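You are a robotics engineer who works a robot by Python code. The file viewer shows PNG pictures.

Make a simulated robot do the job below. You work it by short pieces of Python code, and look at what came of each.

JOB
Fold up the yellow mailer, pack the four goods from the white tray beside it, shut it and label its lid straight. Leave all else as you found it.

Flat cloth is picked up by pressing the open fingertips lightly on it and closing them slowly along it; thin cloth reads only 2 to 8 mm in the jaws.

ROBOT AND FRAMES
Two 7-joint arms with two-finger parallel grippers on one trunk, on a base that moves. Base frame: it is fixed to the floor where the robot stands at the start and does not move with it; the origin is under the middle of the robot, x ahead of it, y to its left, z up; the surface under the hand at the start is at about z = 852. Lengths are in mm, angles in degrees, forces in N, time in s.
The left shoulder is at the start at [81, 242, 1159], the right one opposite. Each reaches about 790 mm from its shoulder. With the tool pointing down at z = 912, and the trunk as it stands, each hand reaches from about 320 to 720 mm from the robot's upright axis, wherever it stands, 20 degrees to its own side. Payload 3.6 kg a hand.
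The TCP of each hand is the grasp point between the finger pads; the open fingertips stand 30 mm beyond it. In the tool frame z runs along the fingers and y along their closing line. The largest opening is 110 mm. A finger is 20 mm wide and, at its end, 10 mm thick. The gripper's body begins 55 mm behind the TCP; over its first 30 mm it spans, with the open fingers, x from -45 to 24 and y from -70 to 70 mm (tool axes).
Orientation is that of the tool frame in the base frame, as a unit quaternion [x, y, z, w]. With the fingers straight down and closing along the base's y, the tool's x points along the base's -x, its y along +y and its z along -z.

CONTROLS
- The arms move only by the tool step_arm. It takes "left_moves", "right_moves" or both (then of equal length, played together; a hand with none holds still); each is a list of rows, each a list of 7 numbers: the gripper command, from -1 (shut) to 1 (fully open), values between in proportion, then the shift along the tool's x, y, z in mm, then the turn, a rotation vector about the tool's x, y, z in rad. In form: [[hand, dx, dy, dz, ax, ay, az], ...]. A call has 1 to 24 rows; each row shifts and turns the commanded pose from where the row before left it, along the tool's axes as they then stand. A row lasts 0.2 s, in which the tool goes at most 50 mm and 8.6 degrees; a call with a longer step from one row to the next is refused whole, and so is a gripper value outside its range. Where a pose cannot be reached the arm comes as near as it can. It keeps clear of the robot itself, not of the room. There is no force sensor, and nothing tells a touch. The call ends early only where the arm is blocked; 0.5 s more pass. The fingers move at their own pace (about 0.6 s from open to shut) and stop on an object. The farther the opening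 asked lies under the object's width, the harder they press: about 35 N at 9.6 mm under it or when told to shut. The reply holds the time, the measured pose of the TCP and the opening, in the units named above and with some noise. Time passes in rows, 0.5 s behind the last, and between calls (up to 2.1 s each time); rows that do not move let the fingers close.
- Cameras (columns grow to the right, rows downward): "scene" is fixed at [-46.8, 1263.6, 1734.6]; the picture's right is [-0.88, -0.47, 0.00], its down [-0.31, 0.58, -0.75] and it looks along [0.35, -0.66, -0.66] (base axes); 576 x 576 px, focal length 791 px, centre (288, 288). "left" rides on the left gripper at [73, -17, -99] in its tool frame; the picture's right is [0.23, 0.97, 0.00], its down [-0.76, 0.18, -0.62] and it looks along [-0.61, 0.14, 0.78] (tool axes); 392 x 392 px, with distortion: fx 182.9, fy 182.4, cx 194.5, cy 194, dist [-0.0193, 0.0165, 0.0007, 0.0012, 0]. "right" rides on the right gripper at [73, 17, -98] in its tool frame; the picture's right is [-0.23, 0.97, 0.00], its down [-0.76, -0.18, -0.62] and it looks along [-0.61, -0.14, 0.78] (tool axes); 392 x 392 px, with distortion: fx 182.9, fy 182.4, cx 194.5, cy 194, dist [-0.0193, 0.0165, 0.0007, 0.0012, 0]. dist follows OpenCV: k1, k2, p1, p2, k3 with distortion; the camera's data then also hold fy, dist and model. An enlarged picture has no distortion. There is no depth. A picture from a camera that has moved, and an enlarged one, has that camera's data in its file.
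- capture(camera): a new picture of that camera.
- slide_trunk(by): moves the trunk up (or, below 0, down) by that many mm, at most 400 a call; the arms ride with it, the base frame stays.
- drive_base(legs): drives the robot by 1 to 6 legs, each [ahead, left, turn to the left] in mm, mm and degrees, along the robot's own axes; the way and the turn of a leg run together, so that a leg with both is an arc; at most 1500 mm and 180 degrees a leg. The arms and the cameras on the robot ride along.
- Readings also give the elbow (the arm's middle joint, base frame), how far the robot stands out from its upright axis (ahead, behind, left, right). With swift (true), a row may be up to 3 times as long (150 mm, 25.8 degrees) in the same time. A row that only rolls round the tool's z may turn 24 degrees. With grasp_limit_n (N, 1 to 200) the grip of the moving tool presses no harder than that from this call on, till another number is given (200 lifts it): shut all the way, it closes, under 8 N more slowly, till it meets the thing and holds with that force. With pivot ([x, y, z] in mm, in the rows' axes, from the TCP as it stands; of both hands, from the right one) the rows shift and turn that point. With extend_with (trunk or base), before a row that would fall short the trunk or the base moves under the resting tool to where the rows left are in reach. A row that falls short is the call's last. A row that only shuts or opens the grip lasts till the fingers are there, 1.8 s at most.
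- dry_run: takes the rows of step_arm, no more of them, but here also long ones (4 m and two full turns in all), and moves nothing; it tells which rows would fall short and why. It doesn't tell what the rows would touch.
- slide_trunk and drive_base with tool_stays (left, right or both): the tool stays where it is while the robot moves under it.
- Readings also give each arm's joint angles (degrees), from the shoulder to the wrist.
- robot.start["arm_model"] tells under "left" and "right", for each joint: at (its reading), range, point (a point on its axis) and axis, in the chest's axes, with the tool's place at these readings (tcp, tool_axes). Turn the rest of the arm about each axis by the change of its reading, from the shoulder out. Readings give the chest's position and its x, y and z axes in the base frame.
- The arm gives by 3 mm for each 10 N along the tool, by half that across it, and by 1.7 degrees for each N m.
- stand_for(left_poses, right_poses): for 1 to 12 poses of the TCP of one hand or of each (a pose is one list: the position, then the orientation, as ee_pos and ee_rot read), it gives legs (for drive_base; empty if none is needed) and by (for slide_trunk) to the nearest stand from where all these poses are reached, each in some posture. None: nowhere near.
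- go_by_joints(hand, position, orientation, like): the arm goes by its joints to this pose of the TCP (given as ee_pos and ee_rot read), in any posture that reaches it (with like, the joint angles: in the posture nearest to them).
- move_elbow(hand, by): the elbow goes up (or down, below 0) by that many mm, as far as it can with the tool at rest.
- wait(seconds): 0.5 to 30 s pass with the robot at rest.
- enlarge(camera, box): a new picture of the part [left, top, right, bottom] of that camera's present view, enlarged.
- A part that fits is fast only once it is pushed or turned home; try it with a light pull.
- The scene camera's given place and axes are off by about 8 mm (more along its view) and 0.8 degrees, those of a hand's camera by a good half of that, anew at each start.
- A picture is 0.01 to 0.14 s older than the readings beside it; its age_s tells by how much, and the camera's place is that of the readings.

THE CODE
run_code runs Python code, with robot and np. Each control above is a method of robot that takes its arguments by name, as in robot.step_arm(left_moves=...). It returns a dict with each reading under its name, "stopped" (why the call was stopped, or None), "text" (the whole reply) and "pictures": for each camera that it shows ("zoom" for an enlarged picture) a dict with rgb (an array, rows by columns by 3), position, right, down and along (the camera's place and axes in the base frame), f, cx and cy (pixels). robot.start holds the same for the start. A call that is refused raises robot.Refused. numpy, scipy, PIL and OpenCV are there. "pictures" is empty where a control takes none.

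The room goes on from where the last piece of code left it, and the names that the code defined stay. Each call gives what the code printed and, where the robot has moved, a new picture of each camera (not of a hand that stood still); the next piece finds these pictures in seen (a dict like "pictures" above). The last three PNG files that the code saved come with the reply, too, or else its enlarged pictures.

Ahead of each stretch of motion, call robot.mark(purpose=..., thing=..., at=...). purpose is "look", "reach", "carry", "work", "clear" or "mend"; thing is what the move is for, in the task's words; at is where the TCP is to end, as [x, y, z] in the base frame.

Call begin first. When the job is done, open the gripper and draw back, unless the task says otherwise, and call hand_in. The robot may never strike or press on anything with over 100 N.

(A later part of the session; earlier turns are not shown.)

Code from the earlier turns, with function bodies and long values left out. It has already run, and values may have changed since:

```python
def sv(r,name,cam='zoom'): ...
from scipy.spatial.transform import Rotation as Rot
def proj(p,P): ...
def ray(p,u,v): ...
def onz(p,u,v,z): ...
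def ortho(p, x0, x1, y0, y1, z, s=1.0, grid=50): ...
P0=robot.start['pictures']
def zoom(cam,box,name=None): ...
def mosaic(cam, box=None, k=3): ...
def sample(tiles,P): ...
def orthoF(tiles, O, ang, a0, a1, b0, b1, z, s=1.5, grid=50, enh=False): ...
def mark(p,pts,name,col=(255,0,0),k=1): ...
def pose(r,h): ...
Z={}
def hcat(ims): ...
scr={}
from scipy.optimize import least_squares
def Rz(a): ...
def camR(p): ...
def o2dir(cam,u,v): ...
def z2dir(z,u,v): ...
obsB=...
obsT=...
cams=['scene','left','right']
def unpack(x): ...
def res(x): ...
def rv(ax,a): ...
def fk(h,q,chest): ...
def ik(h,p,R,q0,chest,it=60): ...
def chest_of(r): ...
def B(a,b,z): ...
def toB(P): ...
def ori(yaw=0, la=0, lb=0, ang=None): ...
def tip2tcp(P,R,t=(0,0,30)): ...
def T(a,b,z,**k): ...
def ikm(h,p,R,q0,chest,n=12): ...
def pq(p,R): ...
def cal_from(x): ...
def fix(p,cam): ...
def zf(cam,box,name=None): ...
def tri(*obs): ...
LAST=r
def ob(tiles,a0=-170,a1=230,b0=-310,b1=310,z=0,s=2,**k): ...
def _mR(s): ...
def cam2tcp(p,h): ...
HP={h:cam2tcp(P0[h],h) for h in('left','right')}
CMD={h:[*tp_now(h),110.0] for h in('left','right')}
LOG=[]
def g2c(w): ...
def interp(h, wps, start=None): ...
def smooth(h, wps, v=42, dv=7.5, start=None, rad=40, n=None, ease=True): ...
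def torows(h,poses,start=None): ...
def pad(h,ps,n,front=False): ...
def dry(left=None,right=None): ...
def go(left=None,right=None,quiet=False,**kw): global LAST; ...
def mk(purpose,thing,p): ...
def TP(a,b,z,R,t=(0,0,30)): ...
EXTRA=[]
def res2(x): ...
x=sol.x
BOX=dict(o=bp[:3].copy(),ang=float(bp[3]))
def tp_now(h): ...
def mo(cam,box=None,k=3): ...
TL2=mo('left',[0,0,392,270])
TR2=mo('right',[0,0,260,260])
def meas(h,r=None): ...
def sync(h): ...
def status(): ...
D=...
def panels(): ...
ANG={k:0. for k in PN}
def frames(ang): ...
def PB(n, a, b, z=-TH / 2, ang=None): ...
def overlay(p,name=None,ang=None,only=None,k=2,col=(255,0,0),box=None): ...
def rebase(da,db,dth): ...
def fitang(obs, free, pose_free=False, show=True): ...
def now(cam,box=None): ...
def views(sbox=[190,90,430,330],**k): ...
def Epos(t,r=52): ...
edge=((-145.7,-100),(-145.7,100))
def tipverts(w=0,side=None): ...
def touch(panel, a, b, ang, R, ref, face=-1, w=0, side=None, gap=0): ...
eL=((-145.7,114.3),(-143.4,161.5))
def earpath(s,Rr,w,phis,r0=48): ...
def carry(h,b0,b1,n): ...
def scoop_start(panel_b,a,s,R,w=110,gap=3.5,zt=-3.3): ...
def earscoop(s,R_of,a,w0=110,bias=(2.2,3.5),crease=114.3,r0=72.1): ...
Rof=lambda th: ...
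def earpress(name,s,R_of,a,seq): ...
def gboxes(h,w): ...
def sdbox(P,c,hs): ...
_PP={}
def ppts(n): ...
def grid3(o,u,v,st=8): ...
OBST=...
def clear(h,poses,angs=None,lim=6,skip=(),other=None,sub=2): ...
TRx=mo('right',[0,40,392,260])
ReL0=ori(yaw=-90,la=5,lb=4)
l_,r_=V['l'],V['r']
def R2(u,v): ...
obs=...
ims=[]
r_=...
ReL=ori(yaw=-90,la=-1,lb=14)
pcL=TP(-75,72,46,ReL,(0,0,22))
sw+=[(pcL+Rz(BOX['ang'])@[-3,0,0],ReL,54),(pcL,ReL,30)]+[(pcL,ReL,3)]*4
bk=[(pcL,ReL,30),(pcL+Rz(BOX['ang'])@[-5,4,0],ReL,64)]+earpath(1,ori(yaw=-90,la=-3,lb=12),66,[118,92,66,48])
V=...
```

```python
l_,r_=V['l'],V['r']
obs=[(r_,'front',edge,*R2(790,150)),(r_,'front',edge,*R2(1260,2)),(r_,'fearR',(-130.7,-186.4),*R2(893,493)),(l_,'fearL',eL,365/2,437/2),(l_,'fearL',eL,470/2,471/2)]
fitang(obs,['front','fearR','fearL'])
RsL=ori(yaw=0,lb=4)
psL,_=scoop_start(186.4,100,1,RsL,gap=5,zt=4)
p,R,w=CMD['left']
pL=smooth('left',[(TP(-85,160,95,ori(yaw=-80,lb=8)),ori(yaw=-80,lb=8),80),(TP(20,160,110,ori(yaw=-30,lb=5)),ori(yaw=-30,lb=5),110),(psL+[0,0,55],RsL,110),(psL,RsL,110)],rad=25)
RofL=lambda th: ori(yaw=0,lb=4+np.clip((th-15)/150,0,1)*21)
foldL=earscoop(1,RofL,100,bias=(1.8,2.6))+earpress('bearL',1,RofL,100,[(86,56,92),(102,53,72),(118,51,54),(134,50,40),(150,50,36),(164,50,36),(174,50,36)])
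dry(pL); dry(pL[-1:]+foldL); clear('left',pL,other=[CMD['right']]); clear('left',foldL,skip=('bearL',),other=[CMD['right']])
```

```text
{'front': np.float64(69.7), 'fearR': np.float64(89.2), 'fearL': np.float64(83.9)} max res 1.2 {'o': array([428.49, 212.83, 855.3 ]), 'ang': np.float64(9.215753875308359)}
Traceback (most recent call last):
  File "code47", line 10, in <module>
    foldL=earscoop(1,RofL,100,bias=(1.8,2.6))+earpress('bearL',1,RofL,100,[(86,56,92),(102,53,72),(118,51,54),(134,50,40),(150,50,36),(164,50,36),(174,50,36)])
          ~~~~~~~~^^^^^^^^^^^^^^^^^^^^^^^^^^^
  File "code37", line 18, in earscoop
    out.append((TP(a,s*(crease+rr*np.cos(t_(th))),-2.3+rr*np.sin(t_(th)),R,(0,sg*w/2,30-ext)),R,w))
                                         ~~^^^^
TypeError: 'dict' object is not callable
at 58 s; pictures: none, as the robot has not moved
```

```python
def earscoop(s,R_of,a,w0=110,bias=(2.2,3.5),crease=114.3,r0=72.1):
    out=[]
    for th,rr,ext,w in [(0,r0-0.5,0,w0),(2,r0-bias[0],0,w0),(7,r0-bias[0]-.3,0,w0),(15,r0-bias[0]-.7,0,w0),(27,r0-bias[1],0,w0),(41,r0-bias[1]-0.5,0,w0),(55,r0-5,2,w0),(70,r0-6,6,w0)]:
        R=R_of(th); sg=np.sign(((R@[0,1,0])@Rz(BOX['ang']))[1])*s
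        out.append((TP(a,s*(crease+rr*np.cos(np.radians(th))),-2.3+rr*np.sin(np.radians(th)),R,(0,sg*w/2,30-ext)),R,w))
    return out
foldL=earscoop(1,RofL,100,bias=(1.8,2.6))+earpress('bearL',1,RofL,100,[(86,56,92),(102,53,72),(118,51,54),(134,50,40),(150,50,36),(164,50,36),(174,50,36)])
dry(pL); dry(pL[-1:]+foldL); clear('left',pL,other=[CMD['right']]); clear('left',foldL,skip=('bearL',),other=[CMD['right']])
q=LAST['left_joint angles']
for ps_ in pL[::4]+foldL[::3]:
    q,e,pts=ik('left',ps_[0],ps_[1],q,chest_of(LAST)); print(round(e,1),pts[3],np.linalg.norm(OBST['board']-pts[3],axis=1).min().round())
```

```text
dry 16 every row is in reach
dry 16 every row is in reach
left close: {}
left close: {('back', 'tip-'): (5.4, 0), ('table', 'tip+'): (-0.2, 0), ('back', 'tip+'): (3.5, 14)}
0.0 [ 148.13  597.61 1013.01] 310.0
0.2 [ 187.2   600.3  1071.09] 303.0
0.0 [ 217.23  583.72 1095.48] 289.0
0.0 [ 255.6   537.36 1083.95] 253.0
0.1 [ 254.26  516.35 1042.99] 236.0
0.0 [ 258.8   516.48 1053.27] 237.0
0.0 [ 266.95  513.02 1068.66] 237.0
0.0 [ 266.96  505.36 1056.56] 231.0
0.0 [ 255.48  500.54 1026.09] 227.0
at 58 s; pictures: scene
```

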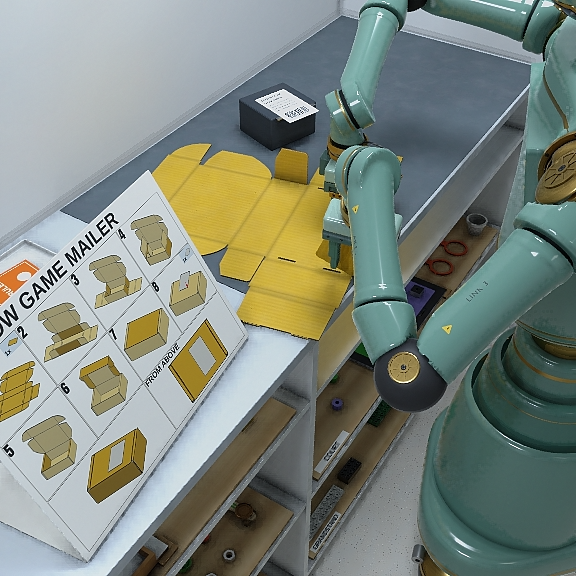

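```python
mk('reach','back left ear of the mailer',pL[-1][0]); go(pL)
TLx=mo('left',[0,40,392,260]); ob(TLx,20,160,40,240,s=5,grid=10).save('b.png')
```

```text
left tip(box) [100.28 136.06   6.81] err(box) [ 0.27 -0.49 -1.48] rot [ 0.04 -0.05 -0.38] w 109.6 q [76.0, 23.9, -66.4, 79.9, 108.5, -117.8, 84.3] elbow [255.2, 525.3, 1050.6]
right tip(box) [-11.34 -43.53   0.13] err(box) [1.94 0.76 9.13] rot [ 0.09 -0.32 -0.05] w 70.2 q [107.8, 16.4, -114.9, 104.6, 113.9, -78.3, 113.6] elbow [439.2, -96.0, 1187.6]
at 62 s; pictures: scene, left, b.png
```

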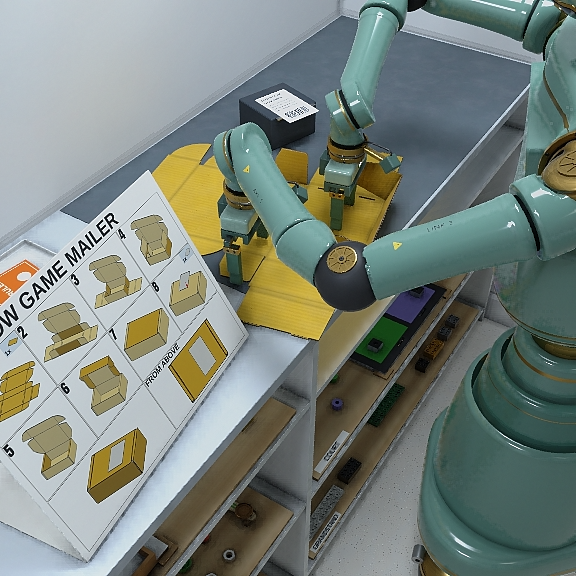

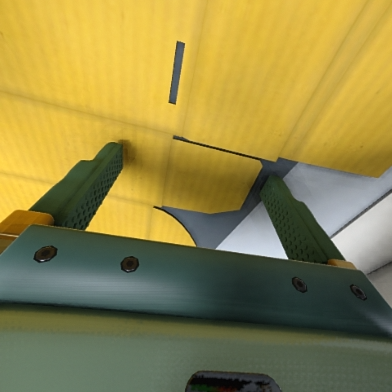

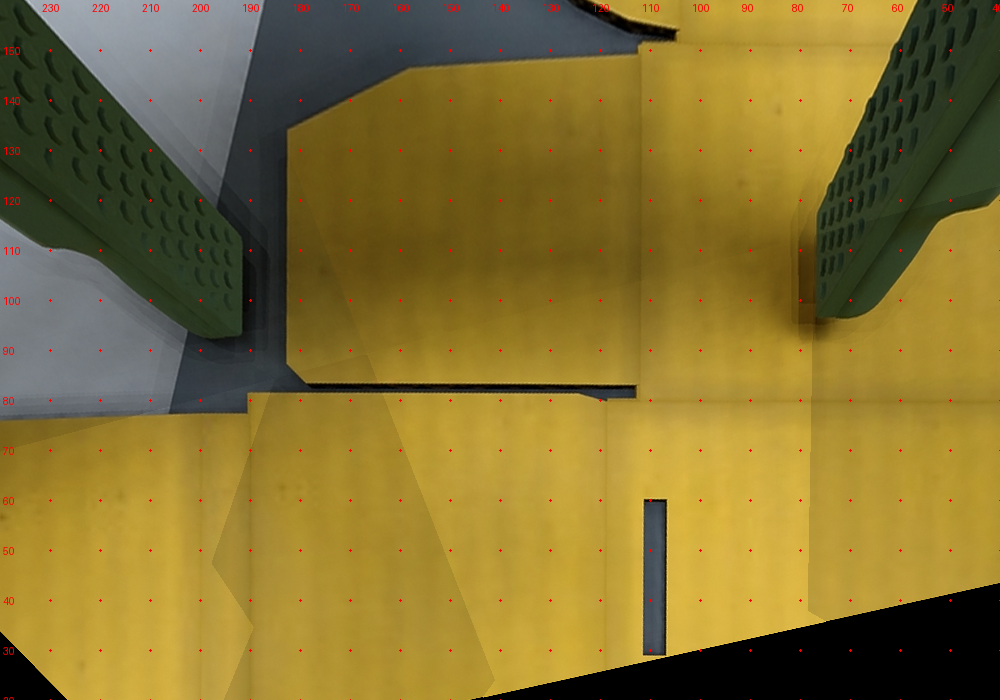

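```python
for h in('left','right'):
    A_=[]
    for r_,tt in LOG:
        p1,R1=pose(r_,h); p2,R2_=tt[h]; p3,R3=fk(h,r_[h+'_joint angles'],chest_of(r_))[:2]
        A_.append(np.r_[p1-p2,p1-p3,p2-p3,np.degrees(Rot.from_matrix(R1@R2_.T).as_rotvec()),np.degrees(Rot.from_matrix(R2_@R3.T).as_rotvec())])
    A_=np.array(A_); print(h,len(A_)); print(A_.mean(0)); print(A_.std(0)); print(A_[-6:])
```

```text
left 21
[ 0.34 -0.13  0.08  0.43  0.95 -0.49  0.1   1.08 -0.57  0.03 -0.03 -0.03 -0.04  0.02  0.03]
[0.98 0.88 0.92 0.55 0.74 0.87 0.97 0.76 1.   0.06 0.1  0.06 0.05 0.05 0.05]
[[-0.23  0.74 -0.04  0.29  2.34  1.67  0.52  1.61  1.71 -0.1   0.08  0.08  0.04 -0.08 -0.02]
 [-0.15  0.78 -0.    0.73  0.53  0.31  0.88 -0.25  0.32  0.14  0.11 -0.03 -0.1  -0.04 -0.03]
 [ 1.6  -0.79  0.72  0.24  0.94 -0.14 -1.36  1.74 -0.86 -0.03 -0.06 -0.06  0.01  0.09  0.03]
 [ 0.77  1.15 -0.3   0.12  1.27 -1.51 -0.65  0.12 -1.21  0.1   0.12 -0.03 -0.01 -0.03  0.02]
 [ 1.25 -0.89  1.31  0.78  0.63 -0.17 -0.48  1.51 -1.49 -0.04 -0.03 -0.02  0.08 -0.02 -0.03]
 [-1.51  1.09  0.77  0.07  2.29 -0.87  1.58  1.2  -1.63  0.09  0.03  0.02 -0.12  0.09  0.1 ]]
right 21
[-0.21 -0.5  -0.17  0.75  1.03 -0.67  0.95  1.54 -0.5  -0.02 -0.03  0.02  0.02  0.04 -0.  ]
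[0.7  0.88 0.81 0.71 1.03 0.93 0.63 1.19 0.69 0.09 0.06 0.08 0.06 0.06 0.08]
[[-0.93 -0.3   0.2  -0.53  2.75  0.79  0.4   3.05  0.59  0.06 -0.15 -0.03 -0.06  0.08  0.13]
 [-1.02 -0.81 -0.25 -0.04  1.01 -0.65  0.98  1.82 -0.4  -0.   -0.12  0.13  0.08  0.07  0.04]
 [ 0.88 -1.4  -0.24  0.92  1.15 -0.25  0.04  2.55 -0.01  0.   -0.06 -0.    0.05  0.07  0.02]
 [ 0.95 -1.49 -0.19  1.57  1.52 -0.07  0.62  3.    0.12  0.01 -0.11 -0.    0.08  0.03  0.14]
 [ 0.9  -1.4  -0.23  1.55  1.48 -0.37  0.65  2.87 -0.15  0.   -0.07 -0.    0.07  0.08 -0.01]
 [ 0.87 -1.4  -0.25  0.82  2.67 -0.14 -0.05  4.07  0.11  0.   -0.06 -0.    0.07  0.08  0.1 ]]
at 62 s; pictures: none, as the robot has not moved
```

```python
FKB={'left':np.array([0.3,1.0,-0.5]),'right':np.array([0.85,1.3,-0.6])}
def fused_off(h,raw):
    # find the log entry of this picture and give the shift from the camera's own pose to the fused pose
    pc_=cam2tcp(raw,h)[0]; i=int(np.argmin([np.linalg.norm(tt[h][0]-pc_) for r_,tt in LOG])); r_,tt=LOG[i]
    if np.linalg.norm(tt[h][0]-pc_)>0.05: return np.zeros(3)
    return (pose(r_,h)[0]+pc_+fk(h,r_[h+'_joint angles'],chest_of(r_))[0]+FKB[h])/3-pc_
VIEWS=[]
def addortho(h,tile,box,a1,b1,s_,k,pts):
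    o=[]
    for n,sa,sb,u,v in pts:
        P=np.array(box[:3])+Rz(box[3])@np.array([a1-v/s_,b1-u/s_,0]); d=camR(tile).T@(P-tile['position']); o.append((n,sa,sb,d/np.linalg.norm(d)))
    VIEWS.append((h,tile['raw'],fused_off(h,tile['raw']),k,o))
def addpix(h,pic,k,pts): VIEWS.append((h,pic['raw'],fused_off(h,pic['raw']),k,[(n,sa,sb,z2dir(pic,u,v)) for n,sa,sb,u,v in pts]))
bx1=(443.51,215.33,855.02,14.13)
addortho('left',TL2[0],bx1,130,220,3.5,0,[('slotin',-1,1,380.5,545),('slotout',-1,1,380.5,655),('slotin',1,1,380.5,375.5),('slotin',1,-1,1157,374),('outer',1,1,95,193)])
addortho('right',TR2[0],bx1,100,220,3.5,0,[('slotin',-1,1,387,446),('slotout',-1,1,387,557),('slotin',1,1,387,280)])
addortho('right',TRx[0],(429,211,855.3,9.0),160,-40,5,1,[('slotout',1,-1,360.5,510.5),('slotin',1,-1,360.5,667.5),('outer',1,-1,772,406),('ear1',1,-1,734,142),('ear2',1,-1,612,79)])
addortho('left',TLx[0],(428.49,212.83,855.3,9.216),160,240,5,2,[('slotout',1,1,655,499),('slotin',1,1,655,655),('outer',1,1,247.5,393),('ear1',1,1,287,130),('ear2',1,1,408,68)])
r_=V['r']; l_=V['l']
addpix('right',r_,2,[('slotout',-1,-1,*R2(970,287)),('slotin',-1,-1,*R2(1011,353)),('slotin',1,1,*R2(1532,346)),('slotout',1,1,*R2(1508,399))])
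addpix('left',l_,2,[('slotout',-1,1,445/2,346/2),('slotin',1,1,574/2,368/2),('slotout',1,1,622/2,375/2),('outer',-1,1,468/2,172/2)])
VIEWS.append(('right',EXTRA[0][1],np.zeros(3),0,[e[2:] for e in EXTRA]))
NV=len(VIEWS)
def res3(y):
    xx=y[:47].copy(); r=[]
    global P0
    C,bp,F,s,tp=unpack(xx); cal=cal_from(xx); bps=[bp,np.r_[y[47:49],bp[2],y[49]],np.r_[y[50:52],bp[2],y[52]]]
    r.extend(res(xx,y[53:65])); r.append((bp[2]-855.4)/0.3); r.extend((y[47:50]-y[50:53])/[1.5,1.5,0.5])
    for i,(h,raw,off,k,o) in enumerate(VIEWS):
        dv=y[65+6*i:71+6*i]; Rn=Rot.from_rotvec(np.radians(dv[3:])).as_matrix()@camR(raw); pos=raw['position']+off+dv[:3]+Rn@cal[h][0]; R=Rn@cal[h][1]
        for n,sa,sb,d in o:
            v=R.T@(bps[k][:3]+Rz(bps[k][3])@np.array([sa*F[n][0],sb*F[n][1],0])-pos); r.extend((v-d*np.linalg.norm(v))/(0.0017*np.linalg.norm(v)))
        r.extend(dv/[.5,.5,.5,.06,.06,.06])
    r.extend(y[53:65]/np.tile([.7,.7,.7,.06,.06,.06],2))
    return np.array(r)
def res(x,dv=np.zeros(12)):
    C,bp,F,s,tp=unpack(x); r=[]
    def add(c,P,d,sig,world=False):
        pos,R=C[c]
        if world and c!='scene':
            e=dv[:6] if c=='left' else dv[6:]; pos=pos+e[:3]; R=Rot.from_rotvec(np.radians(e[3:])).as_matrix()@R
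        v=R.T@(P-pos); r.extend((v-d*np.linalg.norm(v))/sig)
    for c in cams:
        for n,sa,sb,u,v in obsB[c]: add(c,bp[:3]+Rz(bp[3])@np.array([sa*F[n][0],sb*F[n][1],0]),O2D[(c,u,v)],0.5,True)
    for c,h,(tx,ty),z,u,v in obsT:
        add(c,HP[h][0]+HP[h][1]@np.array([tx/10*tp[0],np.sign(ty)*tp[1],tp[2]]),z2dir(z,u,v),0.3 if c!='scene' else 1.0)
    sp=lambda y:np.array([s[0],y,s[1]])
    for h in('left','right'):
        for (z,c),y in zip(scr[h],(-s[2],-s[3],s[3],s[2])): add(h,HP[h][0]+HP[h][1]@sp(y),z2dir(z,*c),0.25)
    for h,z,u,v,y in (('left',Z['sL'],346,102,s[2]),('left',Z['sL'],396,44,s[3]),('right',Z['sR'],404,127,s[2]),('right',Z['sR'],440,87,s[3])):
        add('scene',HP[h][0]+HP[h][1]@sp(y),z2dir(z,u,v),1.0)
    for i,c in enumerate(cams):
        k=1 if c=='scene' else 0.6
        r.extend(x[6*i:6*i+3]/(10*k)); r.extend(x[6*i+3:6*i+6]/(0.7*k))
    r.extend((tp-[10,55,30])/[0.5,0.3,1.0])
    return np.array(r)
O2D={(c,u,v):o2dir(c,u,v) for c in cams for n,sa,sb,u,v in obsB[c]}
y0=np.r_[x,430,211,9,430,211,9,np.zeros(12+6*NV)]
sol=least_squares(res3,y0,loss='soft_l1',max_nfev=30); y=sol.x; C,bp,F,s,tp=unpack(y[:47])
print(y[:18].reshape(3,6),bp,F,s,tp,y[47:53],y[53:].reshape(-1,6),np.sqrt(np.mean(sol.fun**2)),sep='\n')
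```

```text
[[  3.82 -18.51  -8.33   0.09   0.73   0.49]
 [  2.97  -1.71  -7.34  -0.14   0.26   0.01]
 [ -7.39   3.68   8.42   0.06   0.16  -0.12]]
[443.49 215.23 855.32  14.18]
{'slotin': array([ 24.56, 111.64]), 'slotout': array([ 56.27, 111.69]), 'inner': array([ 70.53, 275.52]), 'outer': array([ 77.68, 195.05]), 'ear1': array([131.15, 186.98]), 'ear2': array([143.84, 162.16]), 'fear1': array([131.33, 187.26]), 'fear2': array([143.87, 162.33]), 'flap': array([376.1 , 117.53])}
[ 23.11 -64.9   45.7   25.08]
[ 9.88 55.53 28.92]
[430.4  210.89   8.81 430.6  211.67   9.03]
[[ 0.13 -0.04  0.13  0.   -0.01  0.02]
 [-0.1  -0.22  0.28  0.01 -0.01 -0.03]
 [ 0.19 -0.25  0.08 -0.   -0.01  0.01]
 [ 0.28 -0.04  0.25  0.01 -0.01 -0.02]
 [ 0.02  0.08  0.38 -0.   -0.01  0.  ]
 [-0.84  0.59  0.01  0.02  0.01 -0.01]
 [ 0.14 -0.37 -0.23 -0.02 -0.   -0.01]
 [ 0.32 -0.17 -0.37  0.01  0.    0.01]
 [-0.44  0.59  0.05  0.03  0.03  0.07]]
0.4236497779083405
at 62 s; pictures: none, as the robot has not moved
```

```python
x=y[:47].copy(); CAL=cal_from(x); BOX.update(o=np.array([430.6,211.7,855.3]),ang=9.03)
_fix0=fix
def fix(p,cam):
    q=dict(p)
    if cam=='scene': pos,R=CAL['scene']
    else:
        Rn=camR(p); pos=p['position']+fused_off(cam,p)+Rn@CAL[cam][0]; R=Rn@CAL[cam][1]
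    q['position']=pos; q['right'],q['down'],q['along']=R.T; q['cam']=cam; q['raw']=p
    return q
refix=lambda T_:[fix(t['raw'],t['cam']) for t in T_]
ob(refix(TLx),20,160,40,240,s=5,grid=10,enh=True).save('a.png'); ob(refix(TRx),20,160,-240,-40,s=5,grid=10,enh=True).save('b.png')
TS4=mo('scene',[130,120,300,270],5); ob(TS4,130,400,-220,150,s=3.5,grid=10,enh=True).save('c.png')
```

```text
at 62 s; pictures: a.png, b.png, c.png
```

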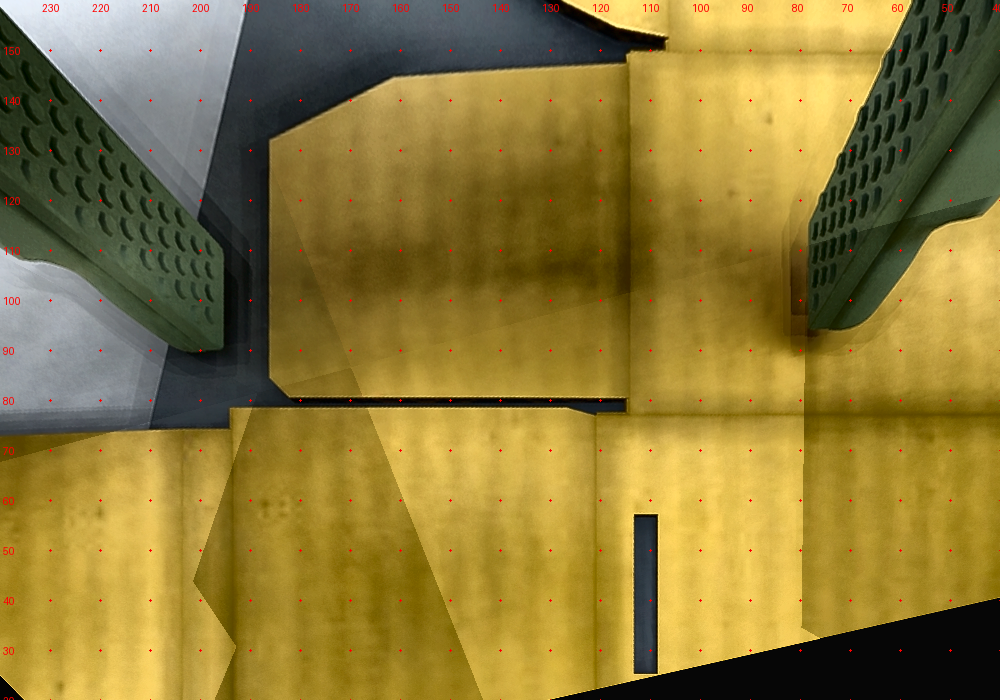

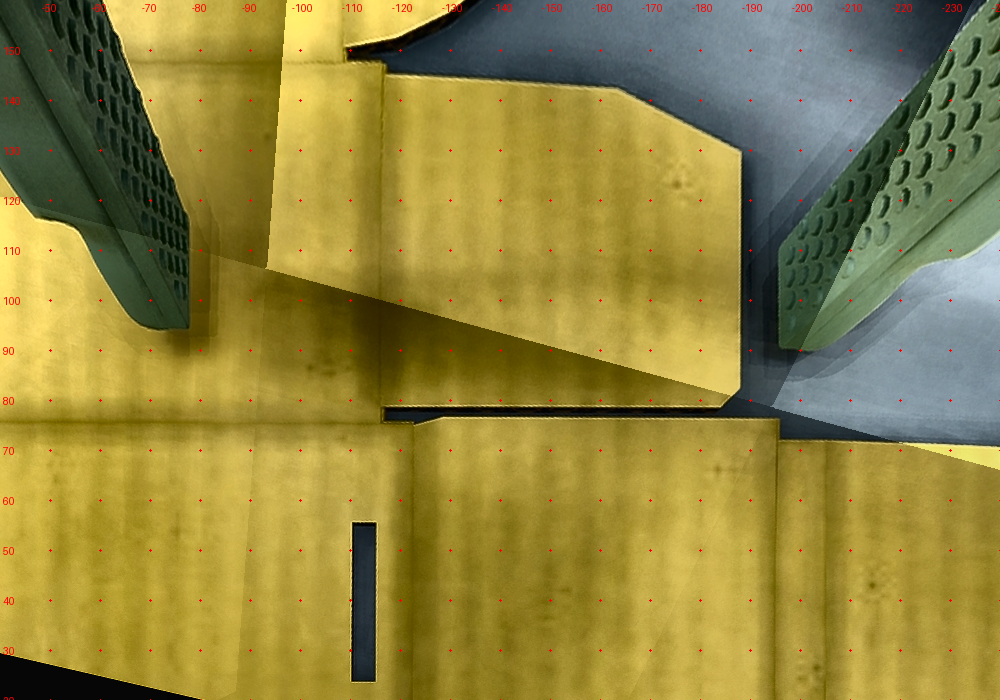

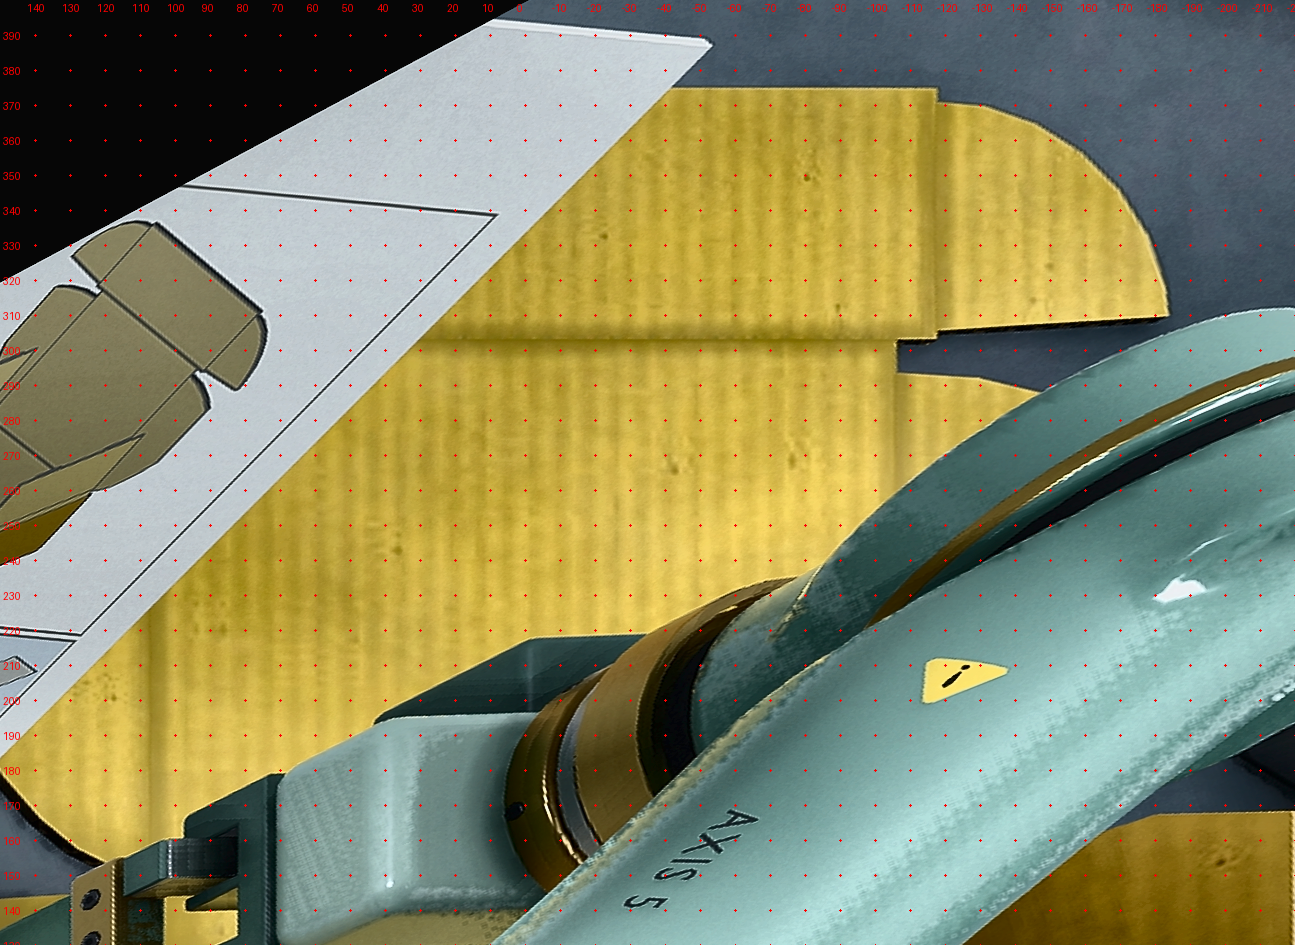

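```python
D.update(A=76.1,Bw=121.6,F=146.3,K=148.7,Ld=304.0,Fl=375.8,eb=115.3,et=187.1,ow=194.8,st=204.2,iw=275.5,db=107.6,dt=172,cb=118.4,ct=184.3)
PN=panels()
for n_,s_ in(('L',1),('R',-1)):
    par,hp,od,pg=PN['cherry'+n_]; PN['cherry'+n_]=(par,hp,od,[(a,s_*b) for a,b in [(306.3,118.4),(310.5,184.3),(324,182),(337,177.5),(348,170),(357,160),(365,148),(370.3,133),(371.5,118.4)]])
    for e_,sa in(('fear',-1),('bear',1)):
        par,hp,od,pg=PN[e_+n_]; PN[e_+n_]=(par,hp,od,[(sa*a,s_*b) for a,b in [(79.6,115.3),(79.6,183),(83.5,187.1),(131.2,187.1),(143.9,162.2),(146.4,115.3)]])
_PP.clear()
sync('left')
RsL=CMD['left'][1]
pd,_=scoop_start(186.4,100,1,RsL,gap=3,zt=-3.7)
foldL=earscoop(1,RofL,100,bias=(1.8,2.6))
foldL[0]=(foldL[0][0]+[0,0,pd[2]-foldL[0][0][2]+0.2],RsL,110)
p1=[(pd,RsL,110),foldL[0],foldL[0]]+foldL[1:5]
mk('work','back left ear of the mailer',p1[-1][0]); go(p1)
ANG['bearL']=27; V={'l':now('left',[60,60,330,300])}; overlay(V['l'],'a.png',only=['bear','base','outer'])
```

```text
left tip(box) [ 99.43 120.15  35.14] err(box) [-0.52 -1.36  0.44] rot [ 0.04  0.09 -0.01] w 109.6 q [79.5, 22.4, -66.8, 79.5, 113.1, -119.4, 87.4] elbow [263.5, 520.4, 1064.5]
right tip(box) [-13.05 -41.8   -0.18] err(box) [2.   1.09 8.82] rot [ 0.09 -0.32 -0.07] w 70.2 q [107.8, 16.4, -114.9, 104.6, 114.0, -78.3, 113.6] elbow [439.2, -96.0, 1187.6]
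at 64 s; pictures: scene, left, a.png
```

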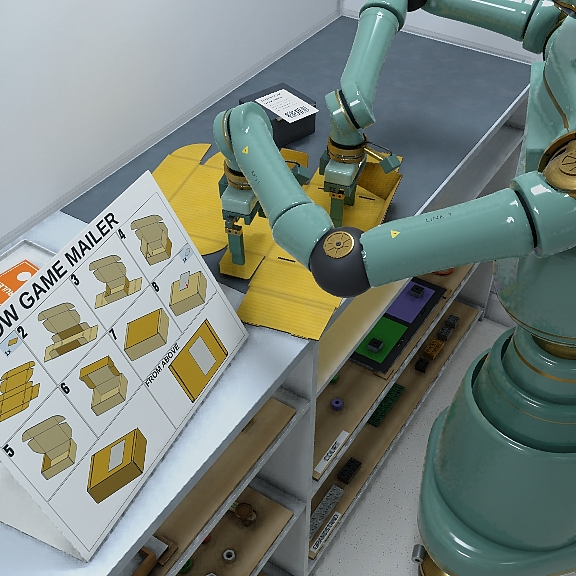

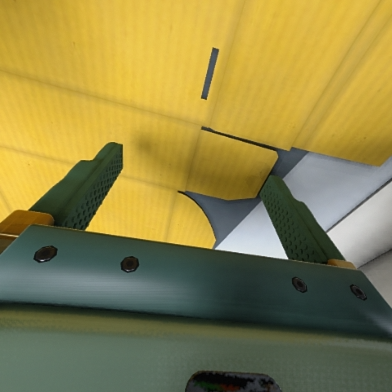

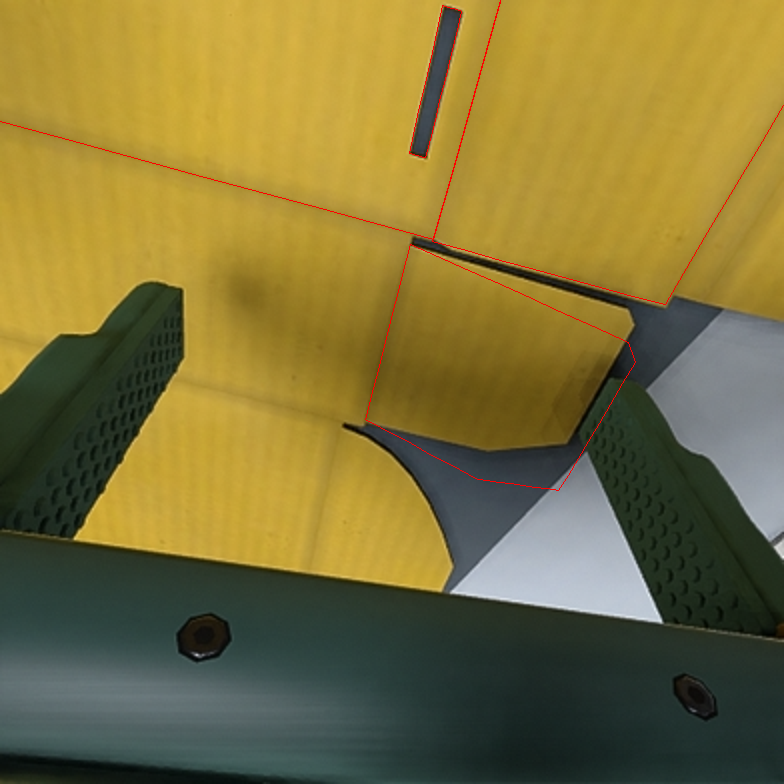

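```python
ANG['bearL']=0
V={'l':now('left',[180,110,310,240]),'s':now('scene',[205,225,275,295])}; hcat([overlay(V['l'],only=['bear','base','outer']),overlay(V['s'],only=['bear'],k=1)]).save('a.png')
```

```text
at 64 s; pictures: a.png
```

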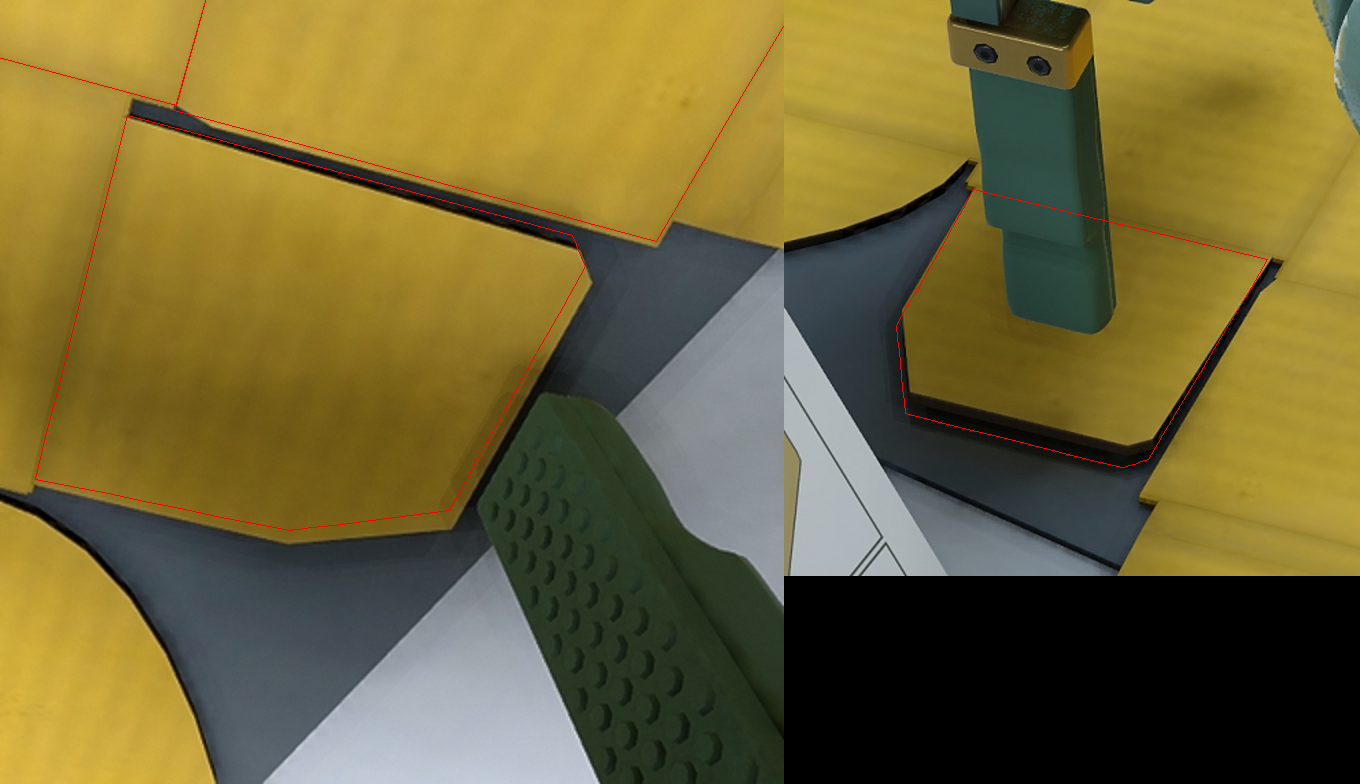

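```python
ANG['bearL']=3.5
def arcpts(s,R_of,a,seq,crease,w=110):
    out=[]
    for th,rr,ext in seq:
        R=R_of(th); sg=np.sign(((R@[0,1,0])@Rz(BOX['ang']))[1])*s
        out.append((TP(a,s*(crease+rr*np.cos(np.radians(th))),-1.4+rr*np.sin(np.radians(th)),R,(0,sg*w/2,30-ext)),R,w))
    return out
pd,_=scoop_start(186.4,100,1,RsL,gap=4,zt=-2.8)
foldL=arcpts(1,RofL,100,[(3.5,70,5),(3.5,68,5),(7,68,5),(15,68,5),(27,68,5),(41,68,5),(55,67,6),(70,66,8)],115.0)
p1=[(pd+[0,0,20],RsL,110),(pd+[0,0,4],RsL,110),(pd,RsL,110)]+foldL[:5]
mk('mend','back left ear of the mailer',p1[-1][0]); go(p1)
ANG['bearL']=27; V={'l':now('left',[60,60,330,300])}; overlay(V['l'],'a.png',only=['bear','base','outer'])
```

```text
left tip(box) [ 99.46 124.25  30.31] err(box) [-0.54  3.39  0.42] rot [0.95 0.02 0.14] w 109.5 q [78.9, 22.2, -66.4, 79.3, 112.0, -120.0, 87.4] elbow [262.2, 516.1, 1063.3]
right tip(box) [-12.91 -41.18  -0.29] err(box) [2.12 1.74 8.71] rot [ 0.02 -0.35 -0.22] w 70.2 q [107.9, 16.5, -114.9, 104.7, 113.9, -78.3, 113.7] elbow [439.2, -96.0, 1187.6]
at 66 s; pictures: scene, left, a.png
```

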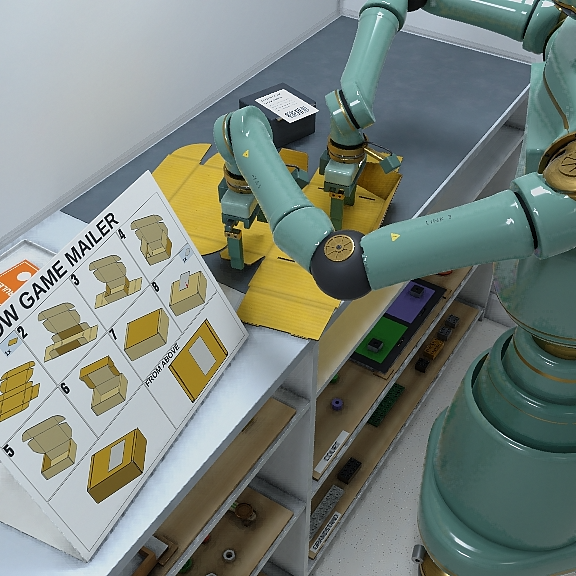

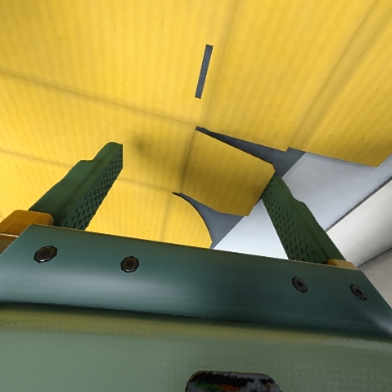

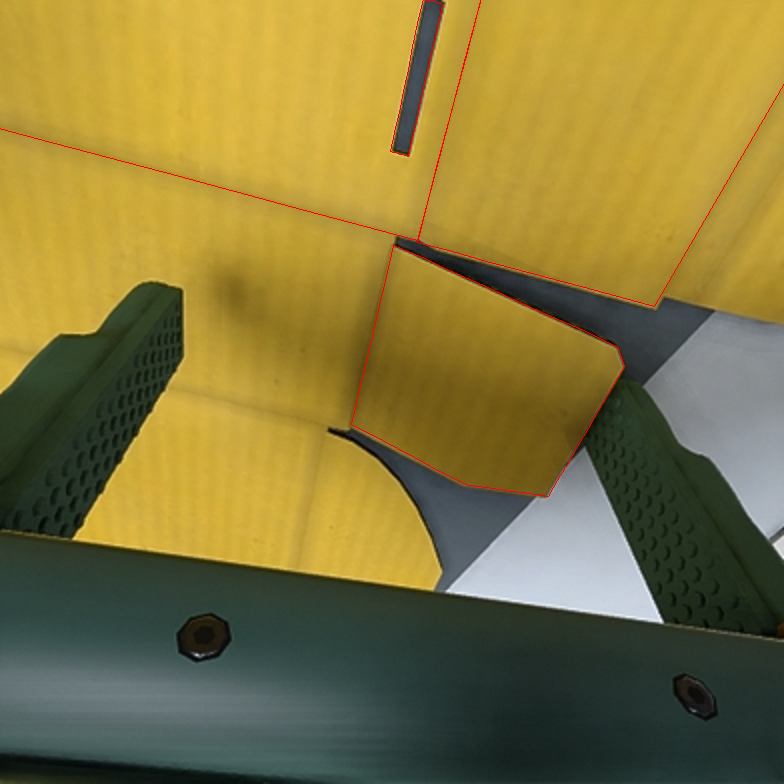

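```python
p2=foldL[5:]+earpress('bearL',1,RofL,100,[(86,57,92),(102,54,72),(118,52,54),(134,51,40),(150,51,36),(164,51,36),(174,51,36),(178,51,36)])
p2+=[p2[-1]]*3
p3=earpress('bearL',1,RofL,100,[(168,51,36),(148,51,36),(126,52,50)])
PIV=(0,0,22)
for th,a_,lb_,la_ in((106,104,12,2),(88,111,7,5)):
    R=ori(lb=lb_,la=la_); p3.append((touch('bearL',a_,115.3+50,{'bearL':th},R,(0,28,29.7),w=56,side=1),R,56))
Rg=ori(la=10); pg=TP(*PB('bearL',126,115.3+52,ang=dict(ANG,bearL=90)),Rg,PIV)
p3+=[((pg+p3[-1][0])/2,ori(lb=3,la=8),44),(pg,Rg,36)]
clear('left',p2+p3,skip=('bearL',),other=[CMD['right']])
if dry(p2+p3):
    mk('work','back left ear of the mailer',p2[-1][0]); go(p2)
    mk('reach','back left ear of the mailer',p3[-1][0]); go(p3)
    ANG['bearL']=88; V={'l':now('left',[60,60,330,300])}; overlay(V['l'],'a.png',only=['bear','base','outer'])
```

```text
left close: {('back', 'tip+'): (0.1, 13), ('table', 'tip+'): (2.9, 13)}
dry 21 every row is in reach
left tip(box) [99.88 49.59 15.53] err(box) [-0.26  0.32  3.74] rot [ 0.51 -0.42 -0.29] w 36.3 q [69.2, 18.6, -56.2, 78.0, 107.2, -105.2, 76.0] elbow [254.7, 498.5, 1018.6]
right tip(box) [-12.99 -41.17  -0.32] err(box) [2.03 1.75 8.68] rot [ 0.03 -0.37 -0.23] w 70.2 q [107.8, 16.4, -114.9, 104.6, 113.9, -78.3, 113.7] elbow [439.2, -96.0, 1187.6]
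left tip(box) [122.32 114.38  43.15] err(box) [-2.18 -1.03  0.41] rot [ 0.21  0.2  -0.07] w 36.0 q [86.9, 9.0, -70.9, 52.6, 122.9, -130.7, 83.9] elbow [301.1, 452.1, 1097.0]
right tip(box) [-13.11 -41.38  -0.44] err(box) [1.96 1.51 8.56] rot [ 0.09 -0.27 -0.23] w 70.2 q [107.9, 16.4, -114.9, 104.6, 114.0, -78.3, 113.7] elbow [441.7, -97.8, 1189.2]
at 71 s; pictures: scene, left, a.png
```

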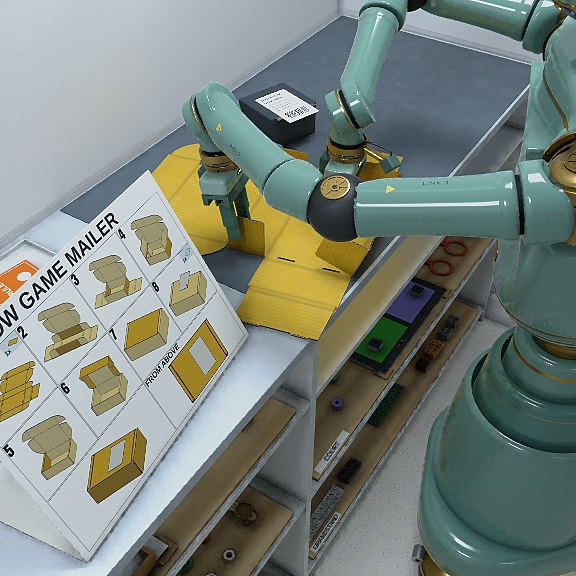

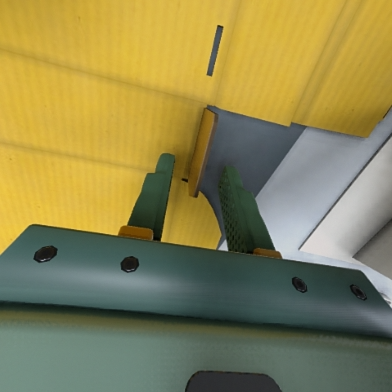

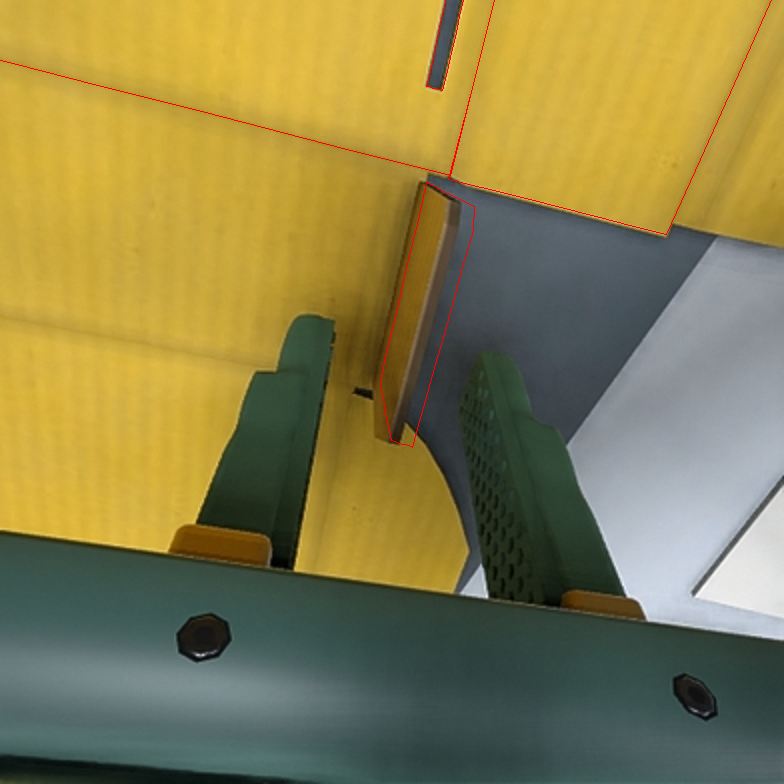

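```python
sync('left'); ANG['bearL']=90
pg=TP(*PB('bearL',126,115.3+52),Rg,PIV)
mk('work','back wall of the mailer, by its ear',TP(21,115.3,50,ori(la=-22),PIV))
go([(pg,Rg,14),(pg,Rg,0),(pg,Rg,0)],grasp_limit_n=15)
ths=[3,9,17,26,36,46,56,66,75,83,89,92]
pL=[]; angs=[]
for th in ths:
    R=ori(la=10-32*th/92); pL.append((TP(*PB('bearL',126,115.3+52,ang=dict(ANG,back=th)),R,PIV),R,0)); angs.append({'back':min(th,90)})
clear('left',pL,angs,skip=('bearL',),other=[CMD['right']]); clear('right',[CMD['right']]*len(ths),angs,skip=('base',))
if dry(pL):
    go(pL); ANG['back']=88
    V=views([150,40,430,320])
```

```text
left tip(box) [125.86 114.83  42.84] err(box) [ 1.22 -0.27  0.12] rot [-0.44 -0.05 -0.25] w 2.3 q [86.7, 9.0, -70.3, 52.2, 122.1, -130.0, 82.6] elbow [302.0, 455.1, 1092.7]
right tip(box) [-13.22 -41.23  -0.46] err(box) [1.85 1.65 8.54] rot [ 0.1  -0.27 -0.23] w 70.2 q [107.9, 16.3, -114.9, 104.6, 114.0, -78.3, 113.7] elbow [441.7, -97.8, 1189.2]
left close: {}
right close: {('fearR', 'body'): (1.9, 11), ('table', 'tip+'): (-6.2, 11), ('table', 'tip-'): (-6.2, 11)}
dry 12 every row is in reach
left tip(box) [ 27.04 118.6   47.78] err(box) [1.25 3.2  8.38] rot [ 0.13 -0.85  0.18] w 2.7 q [73.8, 34.0, -71.4, 120.0, 91.2, -119.6, 112.5] elbow [219.9, 568.3, 1046.1]
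right tip(box) [-15.78 -40.32  -0.09] err(box) [-0.75  2.59  8.91] rot [ 0.05 -0.35  0.75] w 70.1 q [107.5, 16.2, -114.8, 104.5, 113.8, -78.3, 112.8] elbow [441.7, -97.8, 1189.2]
at 76 s; pictures: scene, left, a.png, b.png, c.png
```

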